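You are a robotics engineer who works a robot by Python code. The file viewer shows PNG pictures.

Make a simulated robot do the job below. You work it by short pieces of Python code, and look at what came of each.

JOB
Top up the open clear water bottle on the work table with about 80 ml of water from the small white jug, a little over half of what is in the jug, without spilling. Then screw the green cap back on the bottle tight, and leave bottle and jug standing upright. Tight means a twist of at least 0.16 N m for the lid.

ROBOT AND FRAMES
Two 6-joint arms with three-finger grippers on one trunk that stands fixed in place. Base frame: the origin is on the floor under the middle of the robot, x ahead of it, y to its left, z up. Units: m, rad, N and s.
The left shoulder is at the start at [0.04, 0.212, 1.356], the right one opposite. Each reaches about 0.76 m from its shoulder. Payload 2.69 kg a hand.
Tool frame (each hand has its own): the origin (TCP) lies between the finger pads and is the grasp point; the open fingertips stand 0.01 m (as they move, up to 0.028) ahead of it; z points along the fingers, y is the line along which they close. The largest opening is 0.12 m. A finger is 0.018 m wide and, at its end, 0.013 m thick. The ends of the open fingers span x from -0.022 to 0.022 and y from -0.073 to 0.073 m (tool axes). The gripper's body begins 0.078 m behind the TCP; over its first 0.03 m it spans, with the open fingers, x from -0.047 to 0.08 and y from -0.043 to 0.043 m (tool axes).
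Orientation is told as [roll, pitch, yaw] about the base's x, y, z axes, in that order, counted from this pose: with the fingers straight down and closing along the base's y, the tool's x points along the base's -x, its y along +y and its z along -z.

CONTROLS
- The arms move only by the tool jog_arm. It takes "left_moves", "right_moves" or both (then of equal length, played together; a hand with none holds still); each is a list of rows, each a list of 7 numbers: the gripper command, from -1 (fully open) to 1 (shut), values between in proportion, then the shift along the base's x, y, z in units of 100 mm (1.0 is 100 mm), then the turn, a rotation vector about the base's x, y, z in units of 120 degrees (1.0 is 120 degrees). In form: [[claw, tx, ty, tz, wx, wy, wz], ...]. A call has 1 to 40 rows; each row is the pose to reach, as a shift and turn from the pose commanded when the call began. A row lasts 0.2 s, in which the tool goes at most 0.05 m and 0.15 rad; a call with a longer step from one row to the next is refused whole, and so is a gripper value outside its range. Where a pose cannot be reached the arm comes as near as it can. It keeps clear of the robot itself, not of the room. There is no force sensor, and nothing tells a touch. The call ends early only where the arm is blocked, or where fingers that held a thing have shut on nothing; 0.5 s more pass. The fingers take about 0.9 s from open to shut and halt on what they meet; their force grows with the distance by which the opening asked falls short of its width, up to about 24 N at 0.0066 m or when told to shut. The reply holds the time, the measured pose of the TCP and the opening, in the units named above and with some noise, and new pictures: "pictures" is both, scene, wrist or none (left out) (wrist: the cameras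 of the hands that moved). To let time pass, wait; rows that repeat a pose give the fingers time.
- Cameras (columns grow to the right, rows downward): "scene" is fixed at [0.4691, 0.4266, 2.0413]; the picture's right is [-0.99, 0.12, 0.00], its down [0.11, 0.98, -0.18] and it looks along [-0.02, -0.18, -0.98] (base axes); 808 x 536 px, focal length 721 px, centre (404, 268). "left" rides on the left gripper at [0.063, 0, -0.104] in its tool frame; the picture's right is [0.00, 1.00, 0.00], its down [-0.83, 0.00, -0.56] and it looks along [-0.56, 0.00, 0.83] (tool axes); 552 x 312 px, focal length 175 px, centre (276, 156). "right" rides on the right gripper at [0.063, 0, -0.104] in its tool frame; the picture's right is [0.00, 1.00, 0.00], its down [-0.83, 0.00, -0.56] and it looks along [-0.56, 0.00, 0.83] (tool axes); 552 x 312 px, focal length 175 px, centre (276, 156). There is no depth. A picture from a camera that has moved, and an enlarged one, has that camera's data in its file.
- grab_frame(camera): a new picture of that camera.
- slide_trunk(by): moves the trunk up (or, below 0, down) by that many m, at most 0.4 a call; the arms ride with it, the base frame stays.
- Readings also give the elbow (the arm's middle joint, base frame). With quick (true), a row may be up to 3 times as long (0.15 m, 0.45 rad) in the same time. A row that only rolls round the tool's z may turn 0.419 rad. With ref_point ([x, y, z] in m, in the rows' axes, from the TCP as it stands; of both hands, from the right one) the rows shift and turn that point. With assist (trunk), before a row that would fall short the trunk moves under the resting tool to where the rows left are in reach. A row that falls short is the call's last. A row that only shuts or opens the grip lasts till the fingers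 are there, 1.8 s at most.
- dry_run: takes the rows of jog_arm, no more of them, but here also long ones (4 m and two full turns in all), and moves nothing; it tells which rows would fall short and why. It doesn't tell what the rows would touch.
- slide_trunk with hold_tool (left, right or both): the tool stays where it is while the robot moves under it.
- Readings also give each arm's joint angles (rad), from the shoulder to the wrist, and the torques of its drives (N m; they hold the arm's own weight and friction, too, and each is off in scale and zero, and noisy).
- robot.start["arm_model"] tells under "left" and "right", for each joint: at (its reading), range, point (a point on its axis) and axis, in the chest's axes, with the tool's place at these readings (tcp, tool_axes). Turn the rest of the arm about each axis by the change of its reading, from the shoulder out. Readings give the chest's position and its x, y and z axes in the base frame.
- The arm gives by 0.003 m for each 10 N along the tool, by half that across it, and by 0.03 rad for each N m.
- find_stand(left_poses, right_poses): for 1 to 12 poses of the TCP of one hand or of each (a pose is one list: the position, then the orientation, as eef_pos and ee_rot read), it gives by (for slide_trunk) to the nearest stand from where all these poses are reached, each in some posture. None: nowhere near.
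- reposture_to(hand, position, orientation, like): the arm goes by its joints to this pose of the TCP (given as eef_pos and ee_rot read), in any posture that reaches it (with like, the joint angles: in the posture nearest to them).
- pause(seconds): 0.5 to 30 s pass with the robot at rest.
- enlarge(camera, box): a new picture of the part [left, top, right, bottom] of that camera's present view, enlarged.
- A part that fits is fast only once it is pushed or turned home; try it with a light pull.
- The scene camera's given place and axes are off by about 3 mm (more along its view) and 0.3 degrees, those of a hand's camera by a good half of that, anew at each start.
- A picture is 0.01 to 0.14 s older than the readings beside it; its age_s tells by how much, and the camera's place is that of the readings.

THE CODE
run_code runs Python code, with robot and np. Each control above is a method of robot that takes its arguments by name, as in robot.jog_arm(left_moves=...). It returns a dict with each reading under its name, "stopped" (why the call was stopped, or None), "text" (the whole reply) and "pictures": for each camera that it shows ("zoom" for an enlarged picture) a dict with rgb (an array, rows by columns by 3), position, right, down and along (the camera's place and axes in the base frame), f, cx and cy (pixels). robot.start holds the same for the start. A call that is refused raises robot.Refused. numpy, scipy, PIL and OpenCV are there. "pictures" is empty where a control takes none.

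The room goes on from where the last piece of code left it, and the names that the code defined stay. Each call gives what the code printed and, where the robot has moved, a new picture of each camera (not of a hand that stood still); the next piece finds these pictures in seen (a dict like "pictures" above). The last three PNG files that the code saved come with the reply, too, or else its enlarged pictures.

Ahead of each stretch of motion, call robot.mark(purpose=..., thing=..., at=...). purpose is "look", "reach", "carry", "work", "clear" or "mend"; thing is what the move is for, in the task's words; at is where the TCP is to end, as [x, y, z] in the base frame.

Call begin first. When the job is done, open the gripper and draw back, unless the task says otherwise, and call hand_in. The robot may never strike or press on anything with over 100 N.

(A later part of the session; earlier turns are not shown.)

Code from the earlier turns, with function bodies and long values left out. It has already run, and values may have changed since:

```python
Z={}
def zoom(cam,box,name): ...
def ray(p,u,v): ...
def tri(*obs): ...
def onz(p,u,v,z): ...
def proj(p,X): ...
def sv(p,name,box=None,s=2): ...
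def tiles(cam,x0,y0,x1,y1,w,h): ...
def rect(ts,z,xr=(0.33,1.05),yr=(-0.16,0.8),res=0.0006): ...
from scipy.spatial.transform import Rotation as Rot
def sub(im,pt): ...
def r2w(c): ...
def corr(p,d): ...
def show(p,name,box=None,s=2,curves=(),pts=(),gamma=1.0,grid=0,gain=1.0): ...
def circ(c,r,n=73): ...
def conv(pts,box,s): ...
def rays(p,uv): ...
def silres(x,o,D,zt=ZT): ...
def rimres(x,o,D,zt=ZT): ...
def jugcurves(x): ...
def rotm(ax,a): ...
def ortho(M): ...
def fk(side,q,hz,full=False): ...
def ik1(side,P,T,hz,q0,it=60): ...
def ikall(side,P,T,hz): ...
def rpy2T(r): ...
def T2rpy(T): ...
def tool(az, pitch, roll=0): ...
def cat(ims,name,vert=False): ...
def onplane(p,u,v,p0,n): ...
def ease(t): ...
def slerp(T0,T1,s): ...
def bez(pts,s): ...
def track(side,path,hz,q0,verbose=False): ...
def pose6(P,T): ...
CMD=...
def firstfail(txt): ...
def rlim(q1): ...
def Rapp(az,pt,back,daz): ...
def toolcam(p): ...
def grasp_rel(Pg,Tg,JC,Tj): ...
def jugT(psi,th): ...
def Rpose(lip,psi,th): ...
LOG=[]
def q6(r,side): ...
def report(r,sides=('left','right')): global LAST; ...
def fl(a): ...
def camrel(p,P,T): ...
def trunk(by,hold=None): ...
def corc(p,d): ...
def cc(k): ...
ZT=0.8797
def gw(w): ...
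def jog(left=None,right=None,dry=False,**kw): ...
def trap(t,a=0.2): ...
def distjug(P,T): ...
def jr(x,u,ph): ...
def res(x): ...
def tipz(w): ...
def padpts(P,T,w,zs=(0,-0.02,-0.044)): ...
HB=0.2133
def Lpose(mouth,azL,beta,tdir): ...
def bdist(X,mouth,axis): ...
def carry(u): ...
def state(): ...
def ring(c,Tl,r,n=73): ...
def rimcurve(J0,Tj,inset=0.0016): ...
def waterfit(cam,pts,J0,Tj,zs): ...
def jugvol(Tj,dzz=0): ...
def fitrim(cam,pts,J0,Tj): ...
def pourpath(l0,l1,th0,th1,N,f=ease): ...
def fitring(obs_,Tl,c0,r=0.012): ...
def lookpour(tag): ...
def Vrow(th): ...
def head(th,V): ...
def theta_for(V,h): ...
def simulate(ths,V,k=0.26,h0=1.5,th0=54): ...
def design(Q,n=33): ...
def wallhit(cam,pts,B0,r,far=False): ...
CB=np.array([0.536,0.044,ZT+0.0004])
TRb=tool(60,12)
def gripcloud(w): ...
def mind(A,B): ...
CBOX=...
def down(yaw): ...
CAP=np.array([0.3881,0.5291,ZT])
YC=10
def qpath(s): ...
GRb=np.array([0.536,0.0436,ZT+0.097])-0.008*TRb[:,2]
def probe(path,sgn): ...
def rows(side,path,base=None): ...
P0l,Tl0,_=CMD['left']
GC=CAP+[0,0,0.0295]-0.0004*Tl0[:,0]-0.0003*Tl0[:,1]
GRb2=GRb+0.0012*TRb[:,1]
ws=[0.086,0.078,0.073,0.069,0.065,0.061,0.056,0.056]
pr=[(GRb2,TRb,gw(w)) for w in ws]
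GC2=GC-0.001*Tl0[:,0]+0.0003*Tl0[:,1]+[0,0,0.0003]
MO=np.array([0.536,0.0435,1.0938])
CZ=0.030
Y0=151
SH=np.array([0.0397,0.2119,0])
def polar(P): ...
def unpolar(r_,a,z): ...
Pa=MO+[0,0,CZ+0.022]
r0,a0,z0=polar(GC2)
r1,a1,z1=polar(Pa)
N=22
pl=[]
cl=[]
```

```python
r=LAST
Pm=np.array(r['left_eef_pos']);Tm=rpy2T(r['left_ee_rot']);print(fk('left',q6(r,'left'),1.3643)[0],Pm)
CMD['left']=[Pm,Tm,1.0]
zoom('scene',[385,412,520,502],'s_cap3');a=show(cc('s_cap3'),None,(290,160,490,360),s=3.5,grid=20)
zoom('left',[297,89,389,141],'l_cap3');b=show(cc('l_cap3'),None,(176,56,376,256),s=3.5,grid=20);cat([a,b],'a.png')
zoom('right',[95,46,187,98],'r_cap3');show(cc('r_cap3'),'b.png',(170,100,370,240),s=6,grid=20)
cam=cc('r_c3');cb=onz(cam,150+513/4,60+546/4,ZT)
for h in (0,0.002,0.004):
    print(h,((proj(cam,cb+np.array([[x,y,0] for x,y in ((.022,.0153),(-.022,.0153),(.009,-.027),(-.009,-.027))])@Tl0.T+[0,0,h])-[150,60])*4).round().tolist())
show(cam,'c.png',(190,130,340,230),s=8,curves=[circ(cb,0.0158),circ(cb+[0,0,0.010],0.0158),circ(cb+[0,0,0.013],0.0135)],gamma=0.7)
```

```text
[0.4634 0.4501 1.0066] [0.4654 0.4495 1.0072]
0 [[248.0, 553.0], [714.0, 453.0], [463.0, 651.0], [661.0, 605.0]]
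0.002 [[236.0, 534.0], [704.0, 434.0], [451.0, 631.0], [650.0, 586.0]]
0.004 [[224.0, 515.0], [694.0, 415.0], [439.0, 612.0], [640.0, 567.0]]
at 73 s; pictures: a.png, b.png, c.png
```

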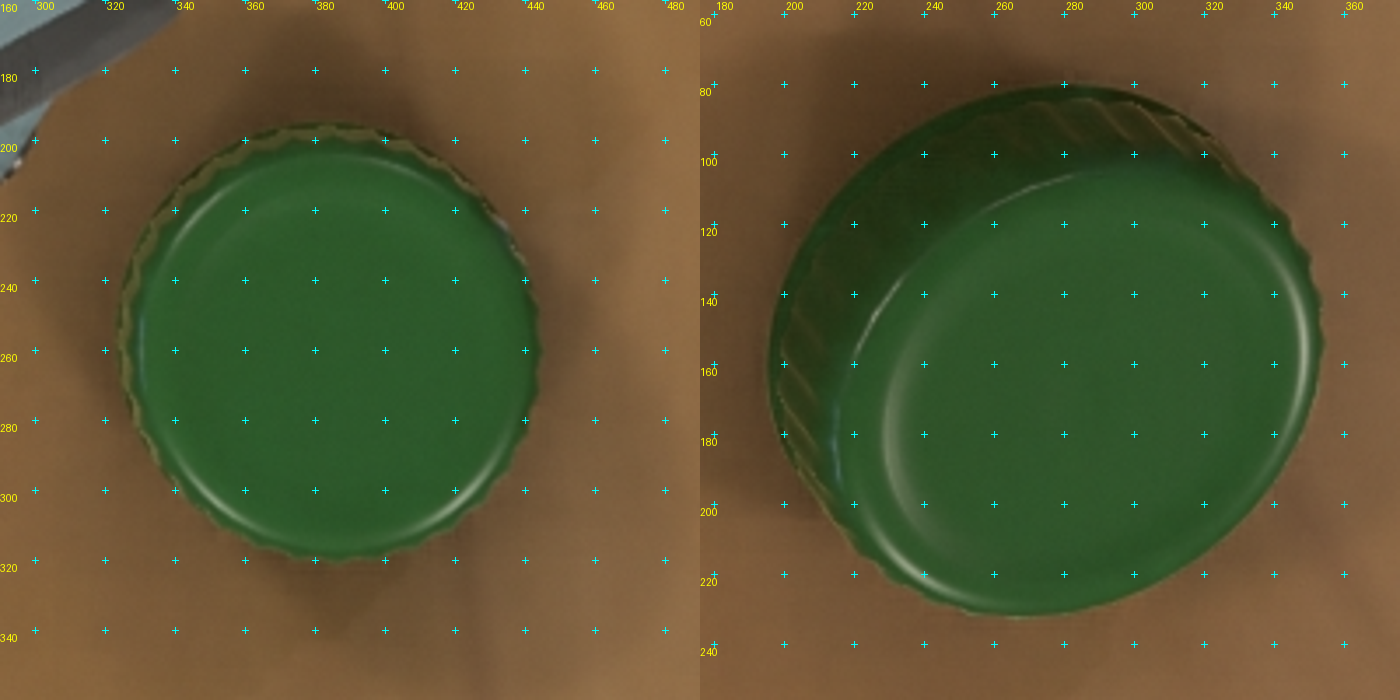

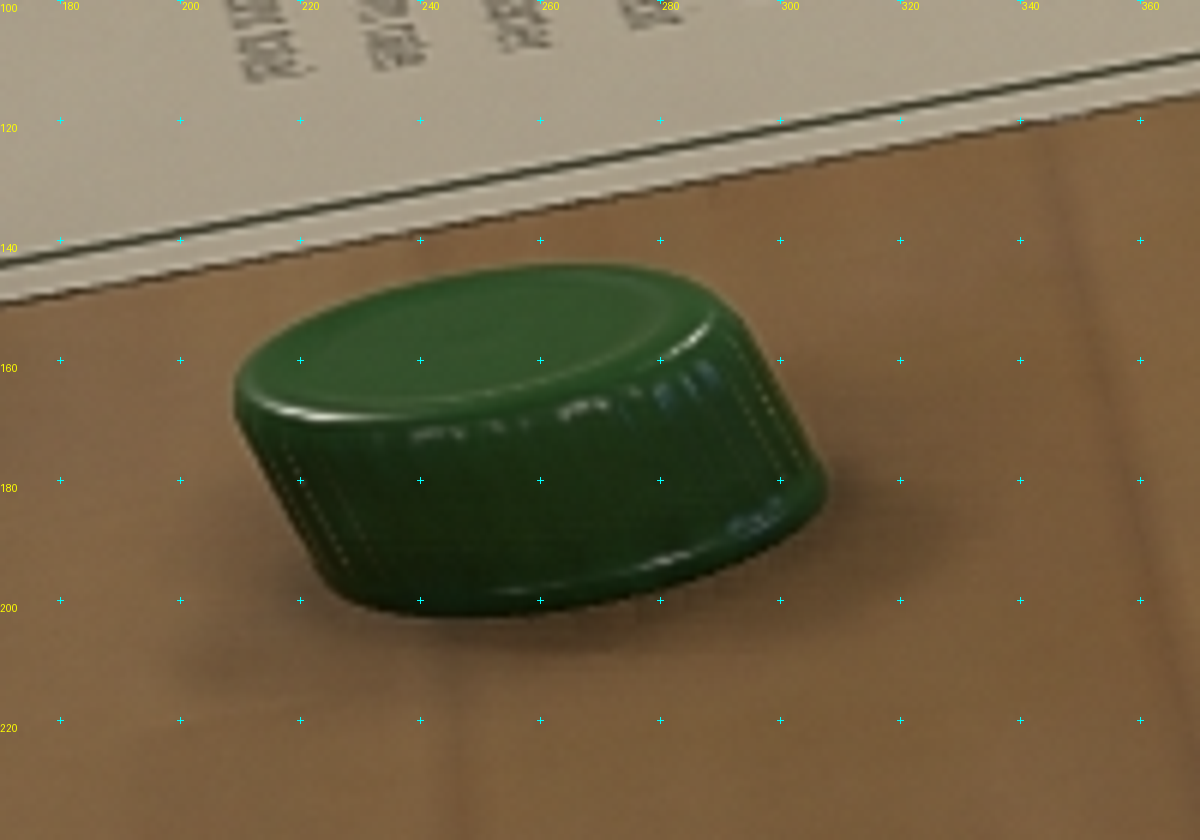

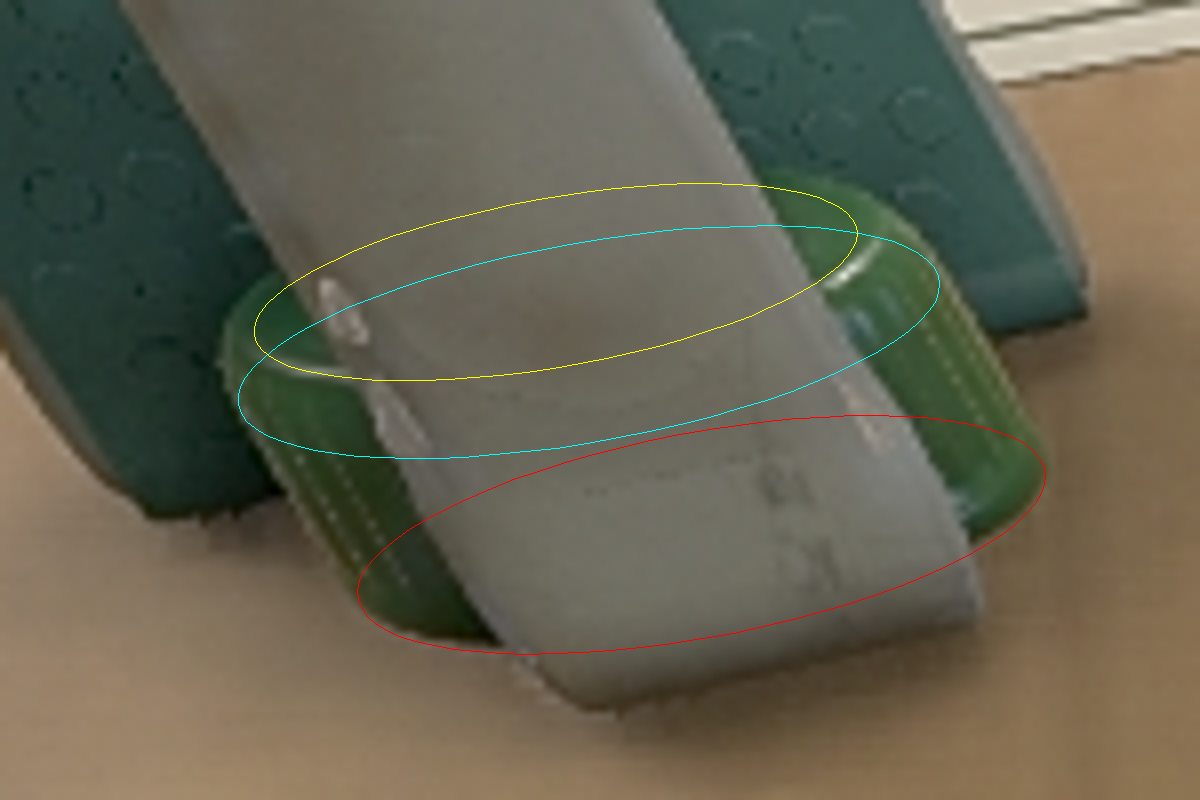

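```python
def padxy(k,uv,x,s=2.8):
    c=toolcam(Z[k]);c['position']=np.array([0.0618,-0.001,-0.104]);return (onplane(c,uv[0]/s,uv[1]/s,np.array([x,0,0]),np.array([1.,0,0]))[1:]*1000).round(1)
print('thumb free',padxy('l_c2',(551,340),.009),padxy('l_c2',(440,608),.009),'knuckle',padxy('l_c2',(245,614),.0115))
print('thumb load',padxy('l_c3',(452,240),.009),padxy('l_c3',(305,725),.009))
print('finger free',padxy('l_c2',(1037,380),.004),padxy('l_c2',(1167,650),.004),padxy('l_c2',(1208,432),.022))
print('finger load',padxy('l_c3',(1068,370),.004),padxy('l_c3',(1225,812),.004),padxy('l_c3',(1280,405),.022))
print('finger2 free',padxy('l_c2',(1015,610),-.022),'load',padxy('l_c3',(1019,742),-.022))
CAP2=onz(cc('s_cap3'),290+336/3.5,160+352/3.5,ZT+0.013);print(CAP2,tri((cc('s_cap3'),290+336/3.5,160+352/3.5),(cc('l_cap3'),176+(1082-700)/3.5,56+385/3.5)))
zoom('left',[215,95,345,200],'l_shut');show(Z['l_shut'],'a.png',(100,0,450,312),s=3.5,gamma=0.75)
u,v=proj(cc('r_c3')|{'f':175.3,'cx':276,'cy':156},Pm);print(u,v)
zoom('right',[int(u-46),0,int(u+46),52],'r_shut');show(Z['r_shut'],'b.png',s=2.5,gamma=0.75)
```

```text
thumb free [-21.5  24.6] [-23.1 -21.5] knuckle [-34.3 -26.1]
thumb load [-14.1  25. ] [-15.8 -20.7]
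finger free [24.3 26.9] [ 26.5 -19.1] [ 25.8 -21.7]
finger load [16.9 20.4] [ 18.5 -19. ] [ 18.1 -21.1]
finger2 free [24.5 26.6] load [16.6 26.4]
[0.4128 0.5237 0.8927] (array([0.4127, 0.5238, 0.8912]), [5.77595278217376e-05, 5.775952782185394e-05])
138.1483848675133 19.45359854794623
at 73 s; pictures: a.png, b.png
```

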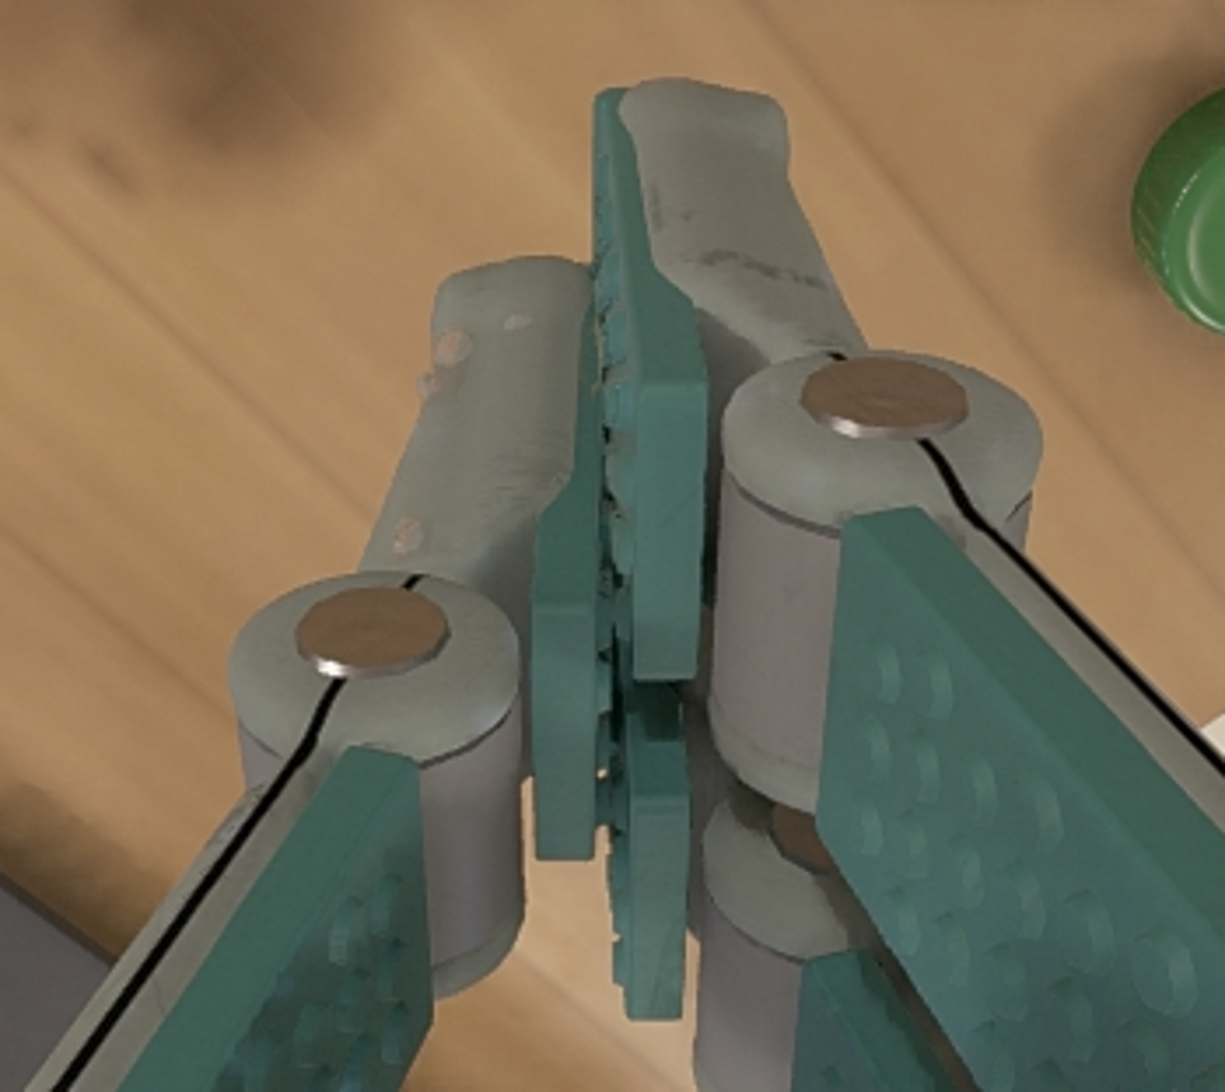

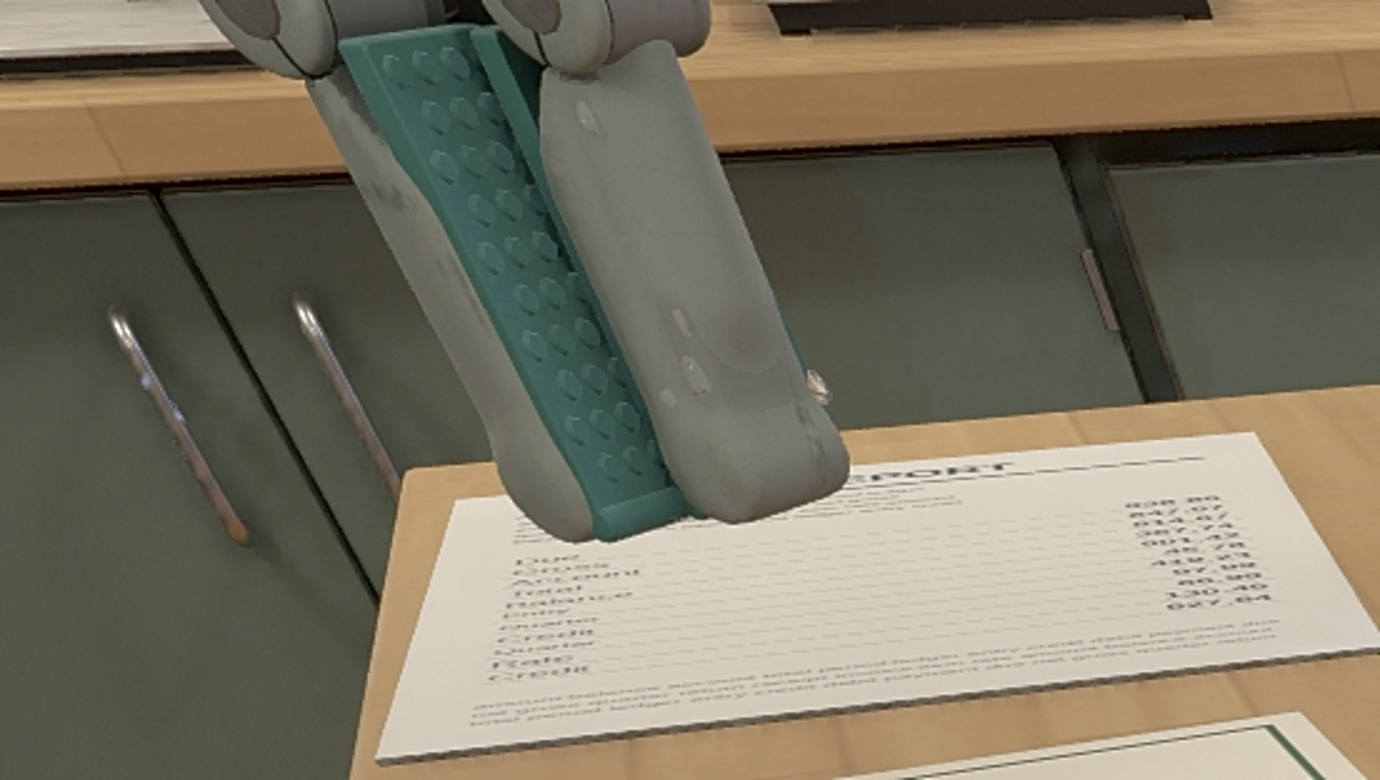

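```python
bs=[];br=[]
for rr_,cm in LOG[-4:-1]:
    P,T=fk('left',q6(rr_,'left'),1.3643);bs.append(P-cm['left'][0]);br.append(Rot.from_matrix(T@cm['left'][1].T).as_rotvec())
print(np.array(bs),np.array(br))
P,T=fk('left',q6(LAST,'left'),1.3643);P1=P-np.mean(bs,0);T1=Rot.from_rotvec(-np.mean(br,0)).as_matrix()@T
# third estimate from the hand camera's place
def camM(p): return ortho(np.stack([p['right'],p['down'],p['along']],1))
T2=camM(Z['l_cap3'])@camM(Z['l_c3']).T@Tl0;P2=Z['l_cap3']['position']-T2@(Tl0.T@(Z['l_c3']['position']-GC2))
print(Pm,P1,P2,T2rpy(Tm),T2rpy(T1),T2rpy(T2))
CMD['left']=[(Pm+P1+P2)/3,ortho(Tm+T1+T2),1.0]
CAP=np.array([0.4128,0.5237,ZT]);YC=70;Tl0=down(YC)
GC=CAP+[0.0008,0.0002,0.0298];P0l,T0l,_=CMD['left'];N=10
pl=[(bez([P0l,GC+[0,0,0.07],GC+[0,0,0.018]],float(ease(s))),slerp(T0l,Tl0,float(ease(s))),gw(0.048)) for s in np.linspace(0,1,N+1)[1:]]
if jog(pl,dry=True):
    robot.mark(purpose='mend',thing='green cap',at=fl(GC))
    r=jog(pl)
    zoom('left',[184,80,368,184],'l_c4');P,T,_=CMD['left']
    c=toolcam(Z['l_c4']);c['position']=np.array([0.0618,-0.0024,-0.104])
    c3=toolcam(Z['l_c3']);c3['position']=c['position']
    def tcirc(x,y,z,r_): return circ([x,y,z],r_)
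    show(c,'a.png',s=2.8,grid=25,gamma=0.8,curves=[tcirc(0,0,0.030+0.018,0.0158),tcirc(0,0,0.019+0.018,0.0155)])
    show(c3,'b.png',s=2.8,grid=25,gamma=0.7,curves=[tcirc(0,0,0.030,0.0158),tcirc(0,0,0.019,0.0155)])
```

```text
[[-0.0001 -0.0001  0.0005]
 [-0.0001 -0.0005 -0.0001]
 [-0.0003  0.0009 -0.0008]] [[ 0.0014 -0.0033 -0.0021]
 [ 0.0004 -0.0026 -0.0026]
 [ 0.0005 -0.0014 -0.0014]]
[0.4654 0.4495 1.0072] [0.4636 0.45   1.0068] [0.4644 0.449  1.0074] [ 0.001 -0.004  0.864] [ 0.0026 -0.0011  0.8665] [-0.0004 -0.0015  0.8652]
left 10 rows, max step 0.020 m 0.053 rad ikerr 0.0000 dq [0.04 0.03 0.1  0.03 0.06 0.02] qend [ 0.84  0.63  0.37  0.42 -1.34  0.62] body margin 0.844 min z 0.908
every row is in reach
t 75.1 stopped None chest [-0.0002, -0.0001, 1.3643]
left pos [0.4117 0.5241 0.9284] err [-0.0019  0.0002  0.0009] rot err [-0.0037  0.0045  0.0023] w 0.0485 
   q [ 0.834  0.639  0.374  0.426 -1.342  0.614] tq [11.44  6.42  4.17 -0.09 -0.05  0.  ]
at 75 s; pictures: scene, left, a.png, b.png
```

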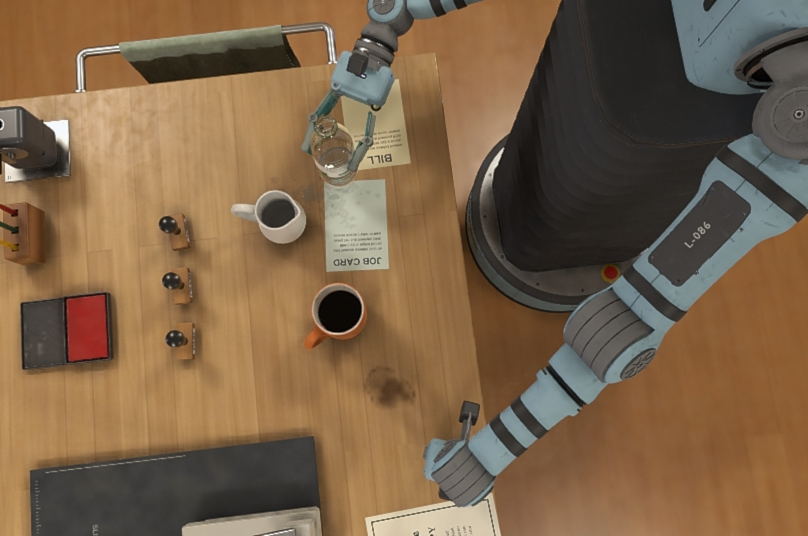

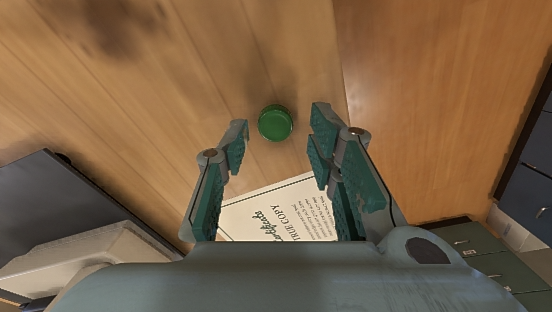

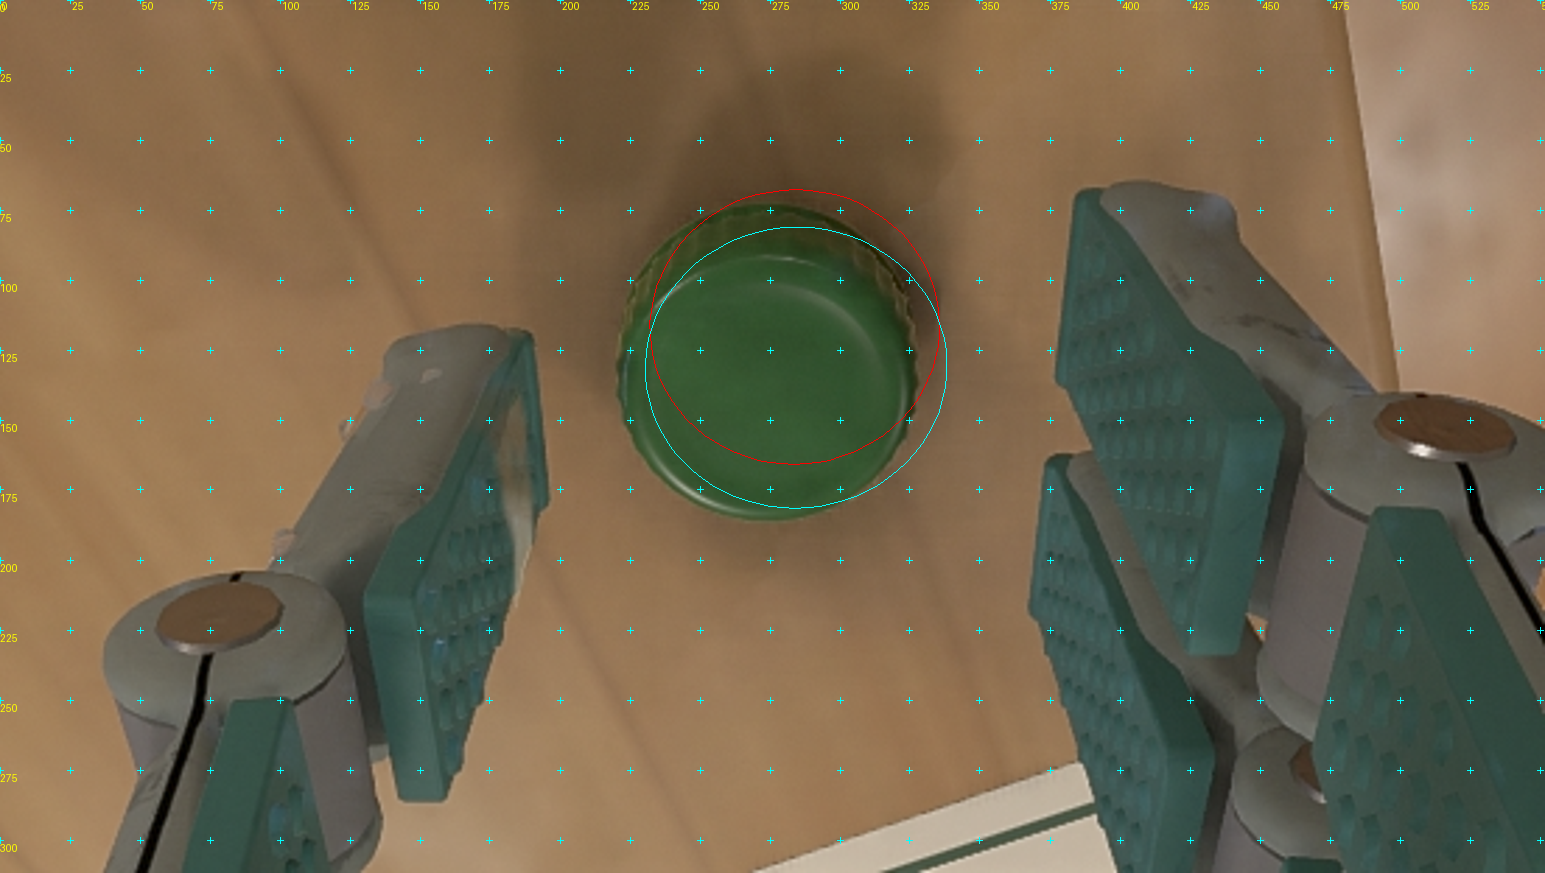

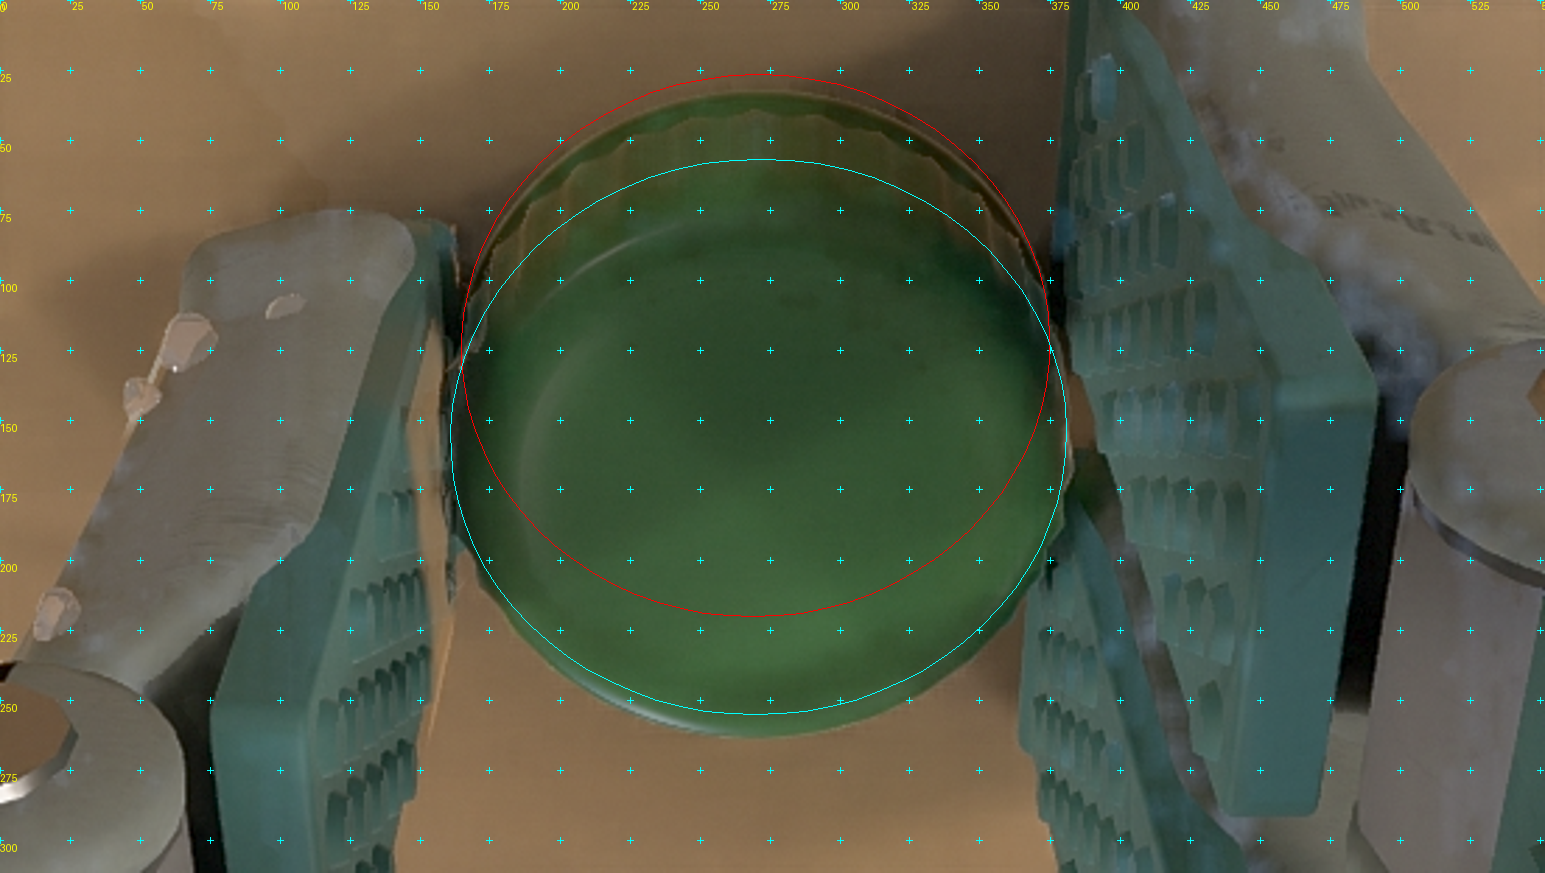

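```python
P,T=fk('left',q6(LAST,'left'),1.3643);print(P-np.mean(bs,0)-CMD['left'][0],Rot.from_matrix(T@CMD['left'][1].T).as_rotvec()-np.mean(br,0))
CMD['left'][0]=CMD['left'][0]+[-0.0018,0.0004,0.0005];CMD['left'][1]=Rot.from_rotvec([-0.002,0.003,0.001]).as_matrix()@CMD['left'][1]
P0l,T0l,_=CMD['left']
capb=P0l+T0l@[-0.0004,-0.003,0.048];capb[2]=ZT+0.0007;print(capb)
TlC=rotm([np.sin(np.radians(40)),-np.cos(np.radians(40)),0],np.radians(2.2))@down(130);print(TlC[:,2])
GC=capb-TlC[:,2]*0.030
N=10;pl=[(P0l+(GC-P0l)*np.r_[[float(ease(s/0.7))]*2,float(ease(s))],slerp(T0l,TlC,float(trap(s,0.2))),gw(0.044)) for s in np.linspace(0,1,N+1)[1:]]
def lcap(tag,name='a.png'):
    zoom('left',[230,105,330,161],tag);c=toolcam(Z[tag]);c['position']=np.array([0.0629,-0.0024,-0.104])
    show(c,name,s=2.8,grid=25,gamma=0.7,curves=[tcirc(0,0,0.030,0.0158),tcirc(0,0,0.019,0.0157)]);return c
if jog(pl,dry=True):
    r=jog(pl);lcap('l_c5')
    zoom('right',[95,46,187,98],'r_c5');show(cc('r_c5'),'b.png',(130,60,400,260),s=5,gamma=0.7)
```

```text
[-0.0019  0.0005 -0.0006] [-0.0047  0.0054  0.002 ]
[0.4146 0.5236 0.8804]
[ 0.0294  0.0247 -0.9993]
left 10 rows, max step 0.003 m 0.131 rad ikerr 0.0000 dq [0.01 0.   0.01 0.   0.01 0.13] qend [ 0.78  0.62  0.41  0.44 -1.28  1.68] body margin 0.925 min z 0.888
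every row is in reach
t 77.4 stopped None chest [-0.0002, -0.0002, 1.3643]
left pos [0.4166 0.5231 0.9099] err [ 0.0029  0.0003 -0.0005] rot err [ 0.0013  0.0016 -0.0029] w 0.0443 
   q [ 0.792  0.618  0.389  0.428 -1.271  1.681] tq [11.68  6.91  3.66 -0.09  0.01 -0.03]
at 77 s; pictures: scene, left, a.png, b.png
```

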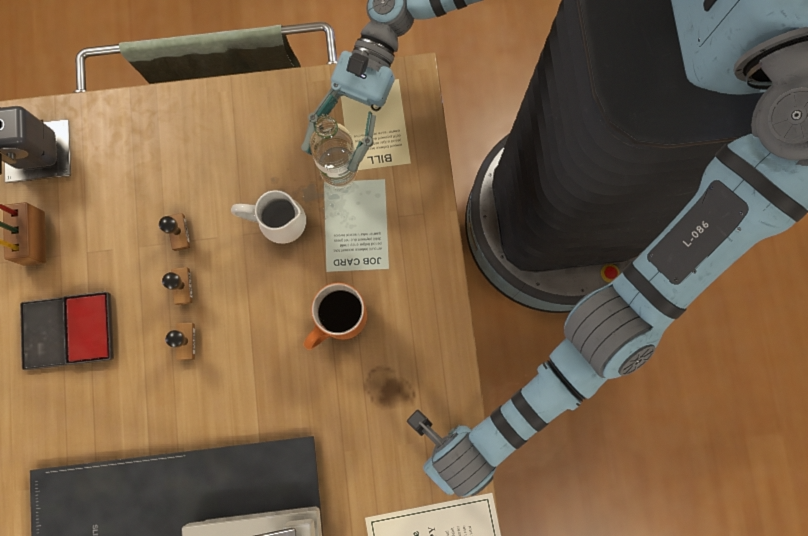

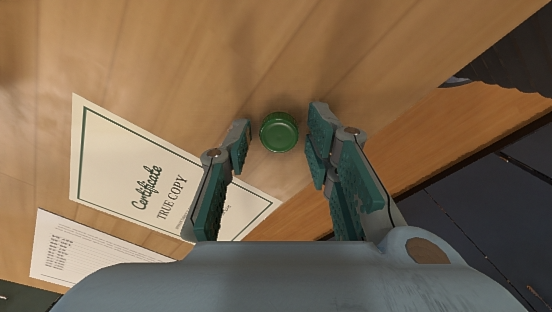

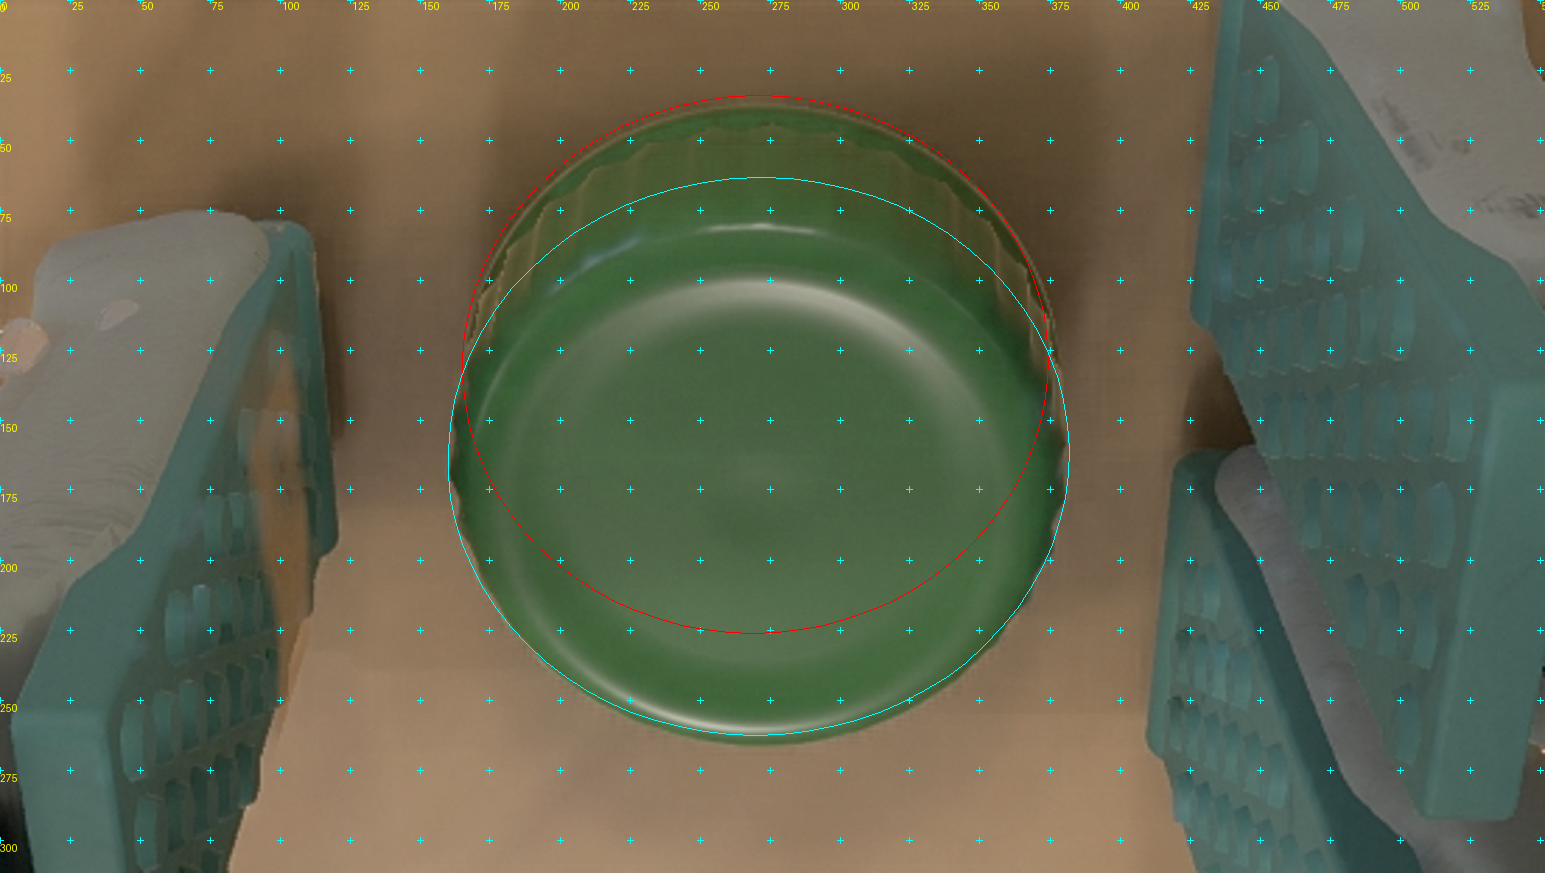

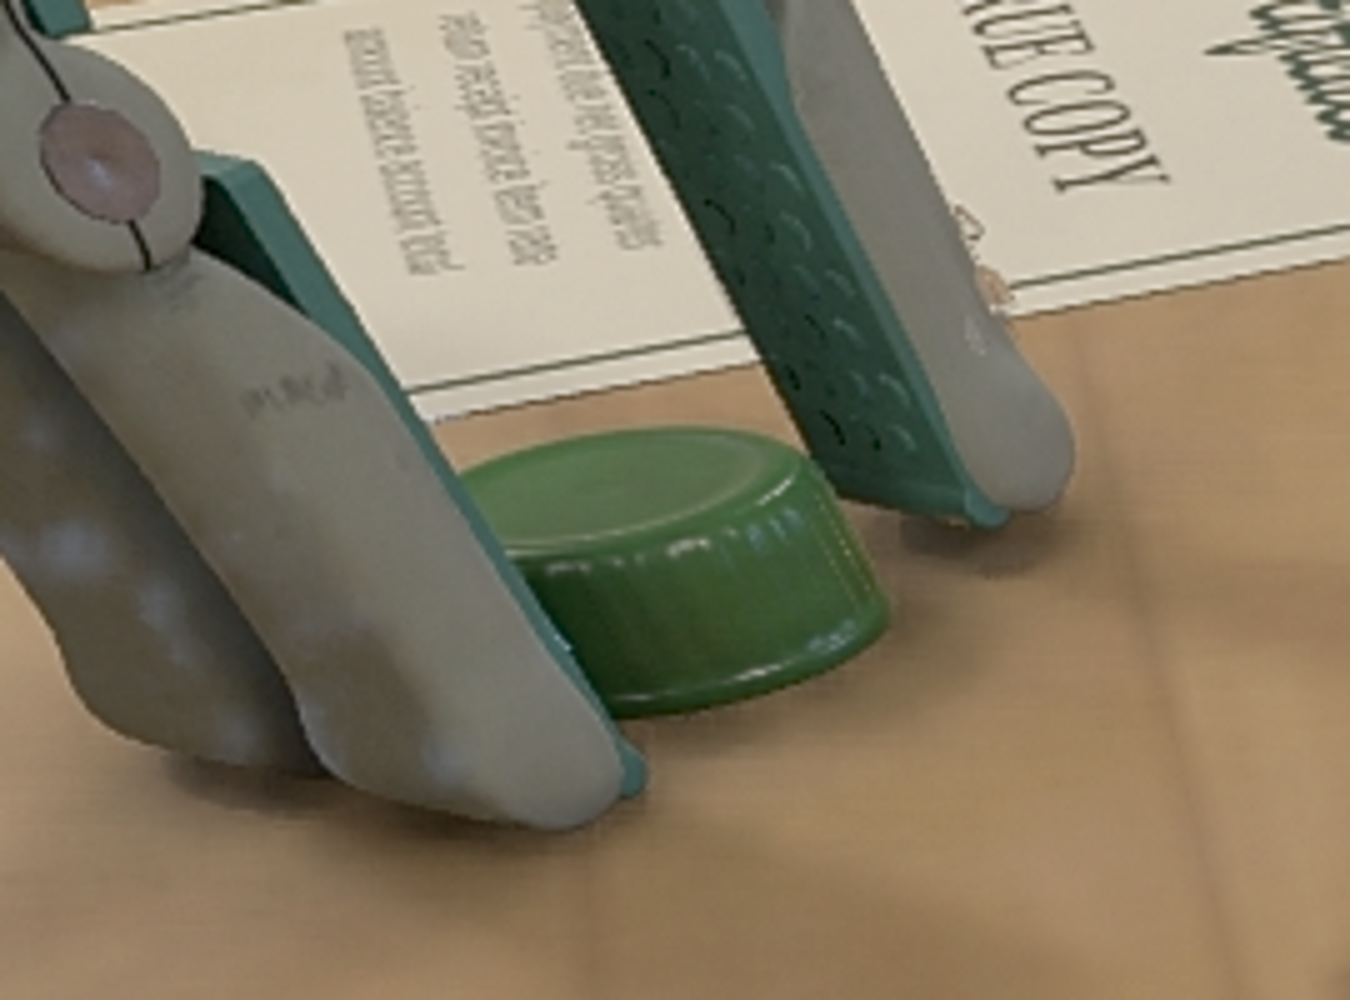

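```python
r=jog(left=[(GC,TlC,gw(w)) for w in (0.038,0.033,0.0287)])
lcap('l_c6','a.png')
r=jog(left=[(GC+[0,0,z],TlC,gw(0.0287)) for z in (0.002,0.005,0.007)])
lcap('l_c7','b.png')
zoom('right',[95,46,187,98],'r_c7');show(cc('r_c7'),'c.png',(130,60,400,260),s=4,gamma=0.7)
```

```text
t 79.0 stopped None chest [-0.0003, -0.0002, 1.3643]
left pos [0.4158 0.5236 0.9092] err [ 0.0021  0.0008 -0.0012] rot err [ 0.0013  0.0016 -0.0009] w 0.0311 
   q [ 0.798  0.62   0.377  0.428 -1.264  1.676] tq [11.57  6.28  3.51 -0.09  0.12 -0.07]
t 79.9 stopped None chest [-0.0001, 0.0, 1.3643]
left pos [0.414  0.5231 0.9164] err [ 0.0003  0.0003 -0.001 ] rot err [ 0.0028  0.0029 -0.0009] w 0.0311 
   q [ 0.745  0.63   0.494  0.45  -1.33   1.71 ] tq [11.7   7.01  3.5   0.04  0.12 -0.1 ]
at 80 s; pictures: scene, left, a.png, b.png, c.png
```

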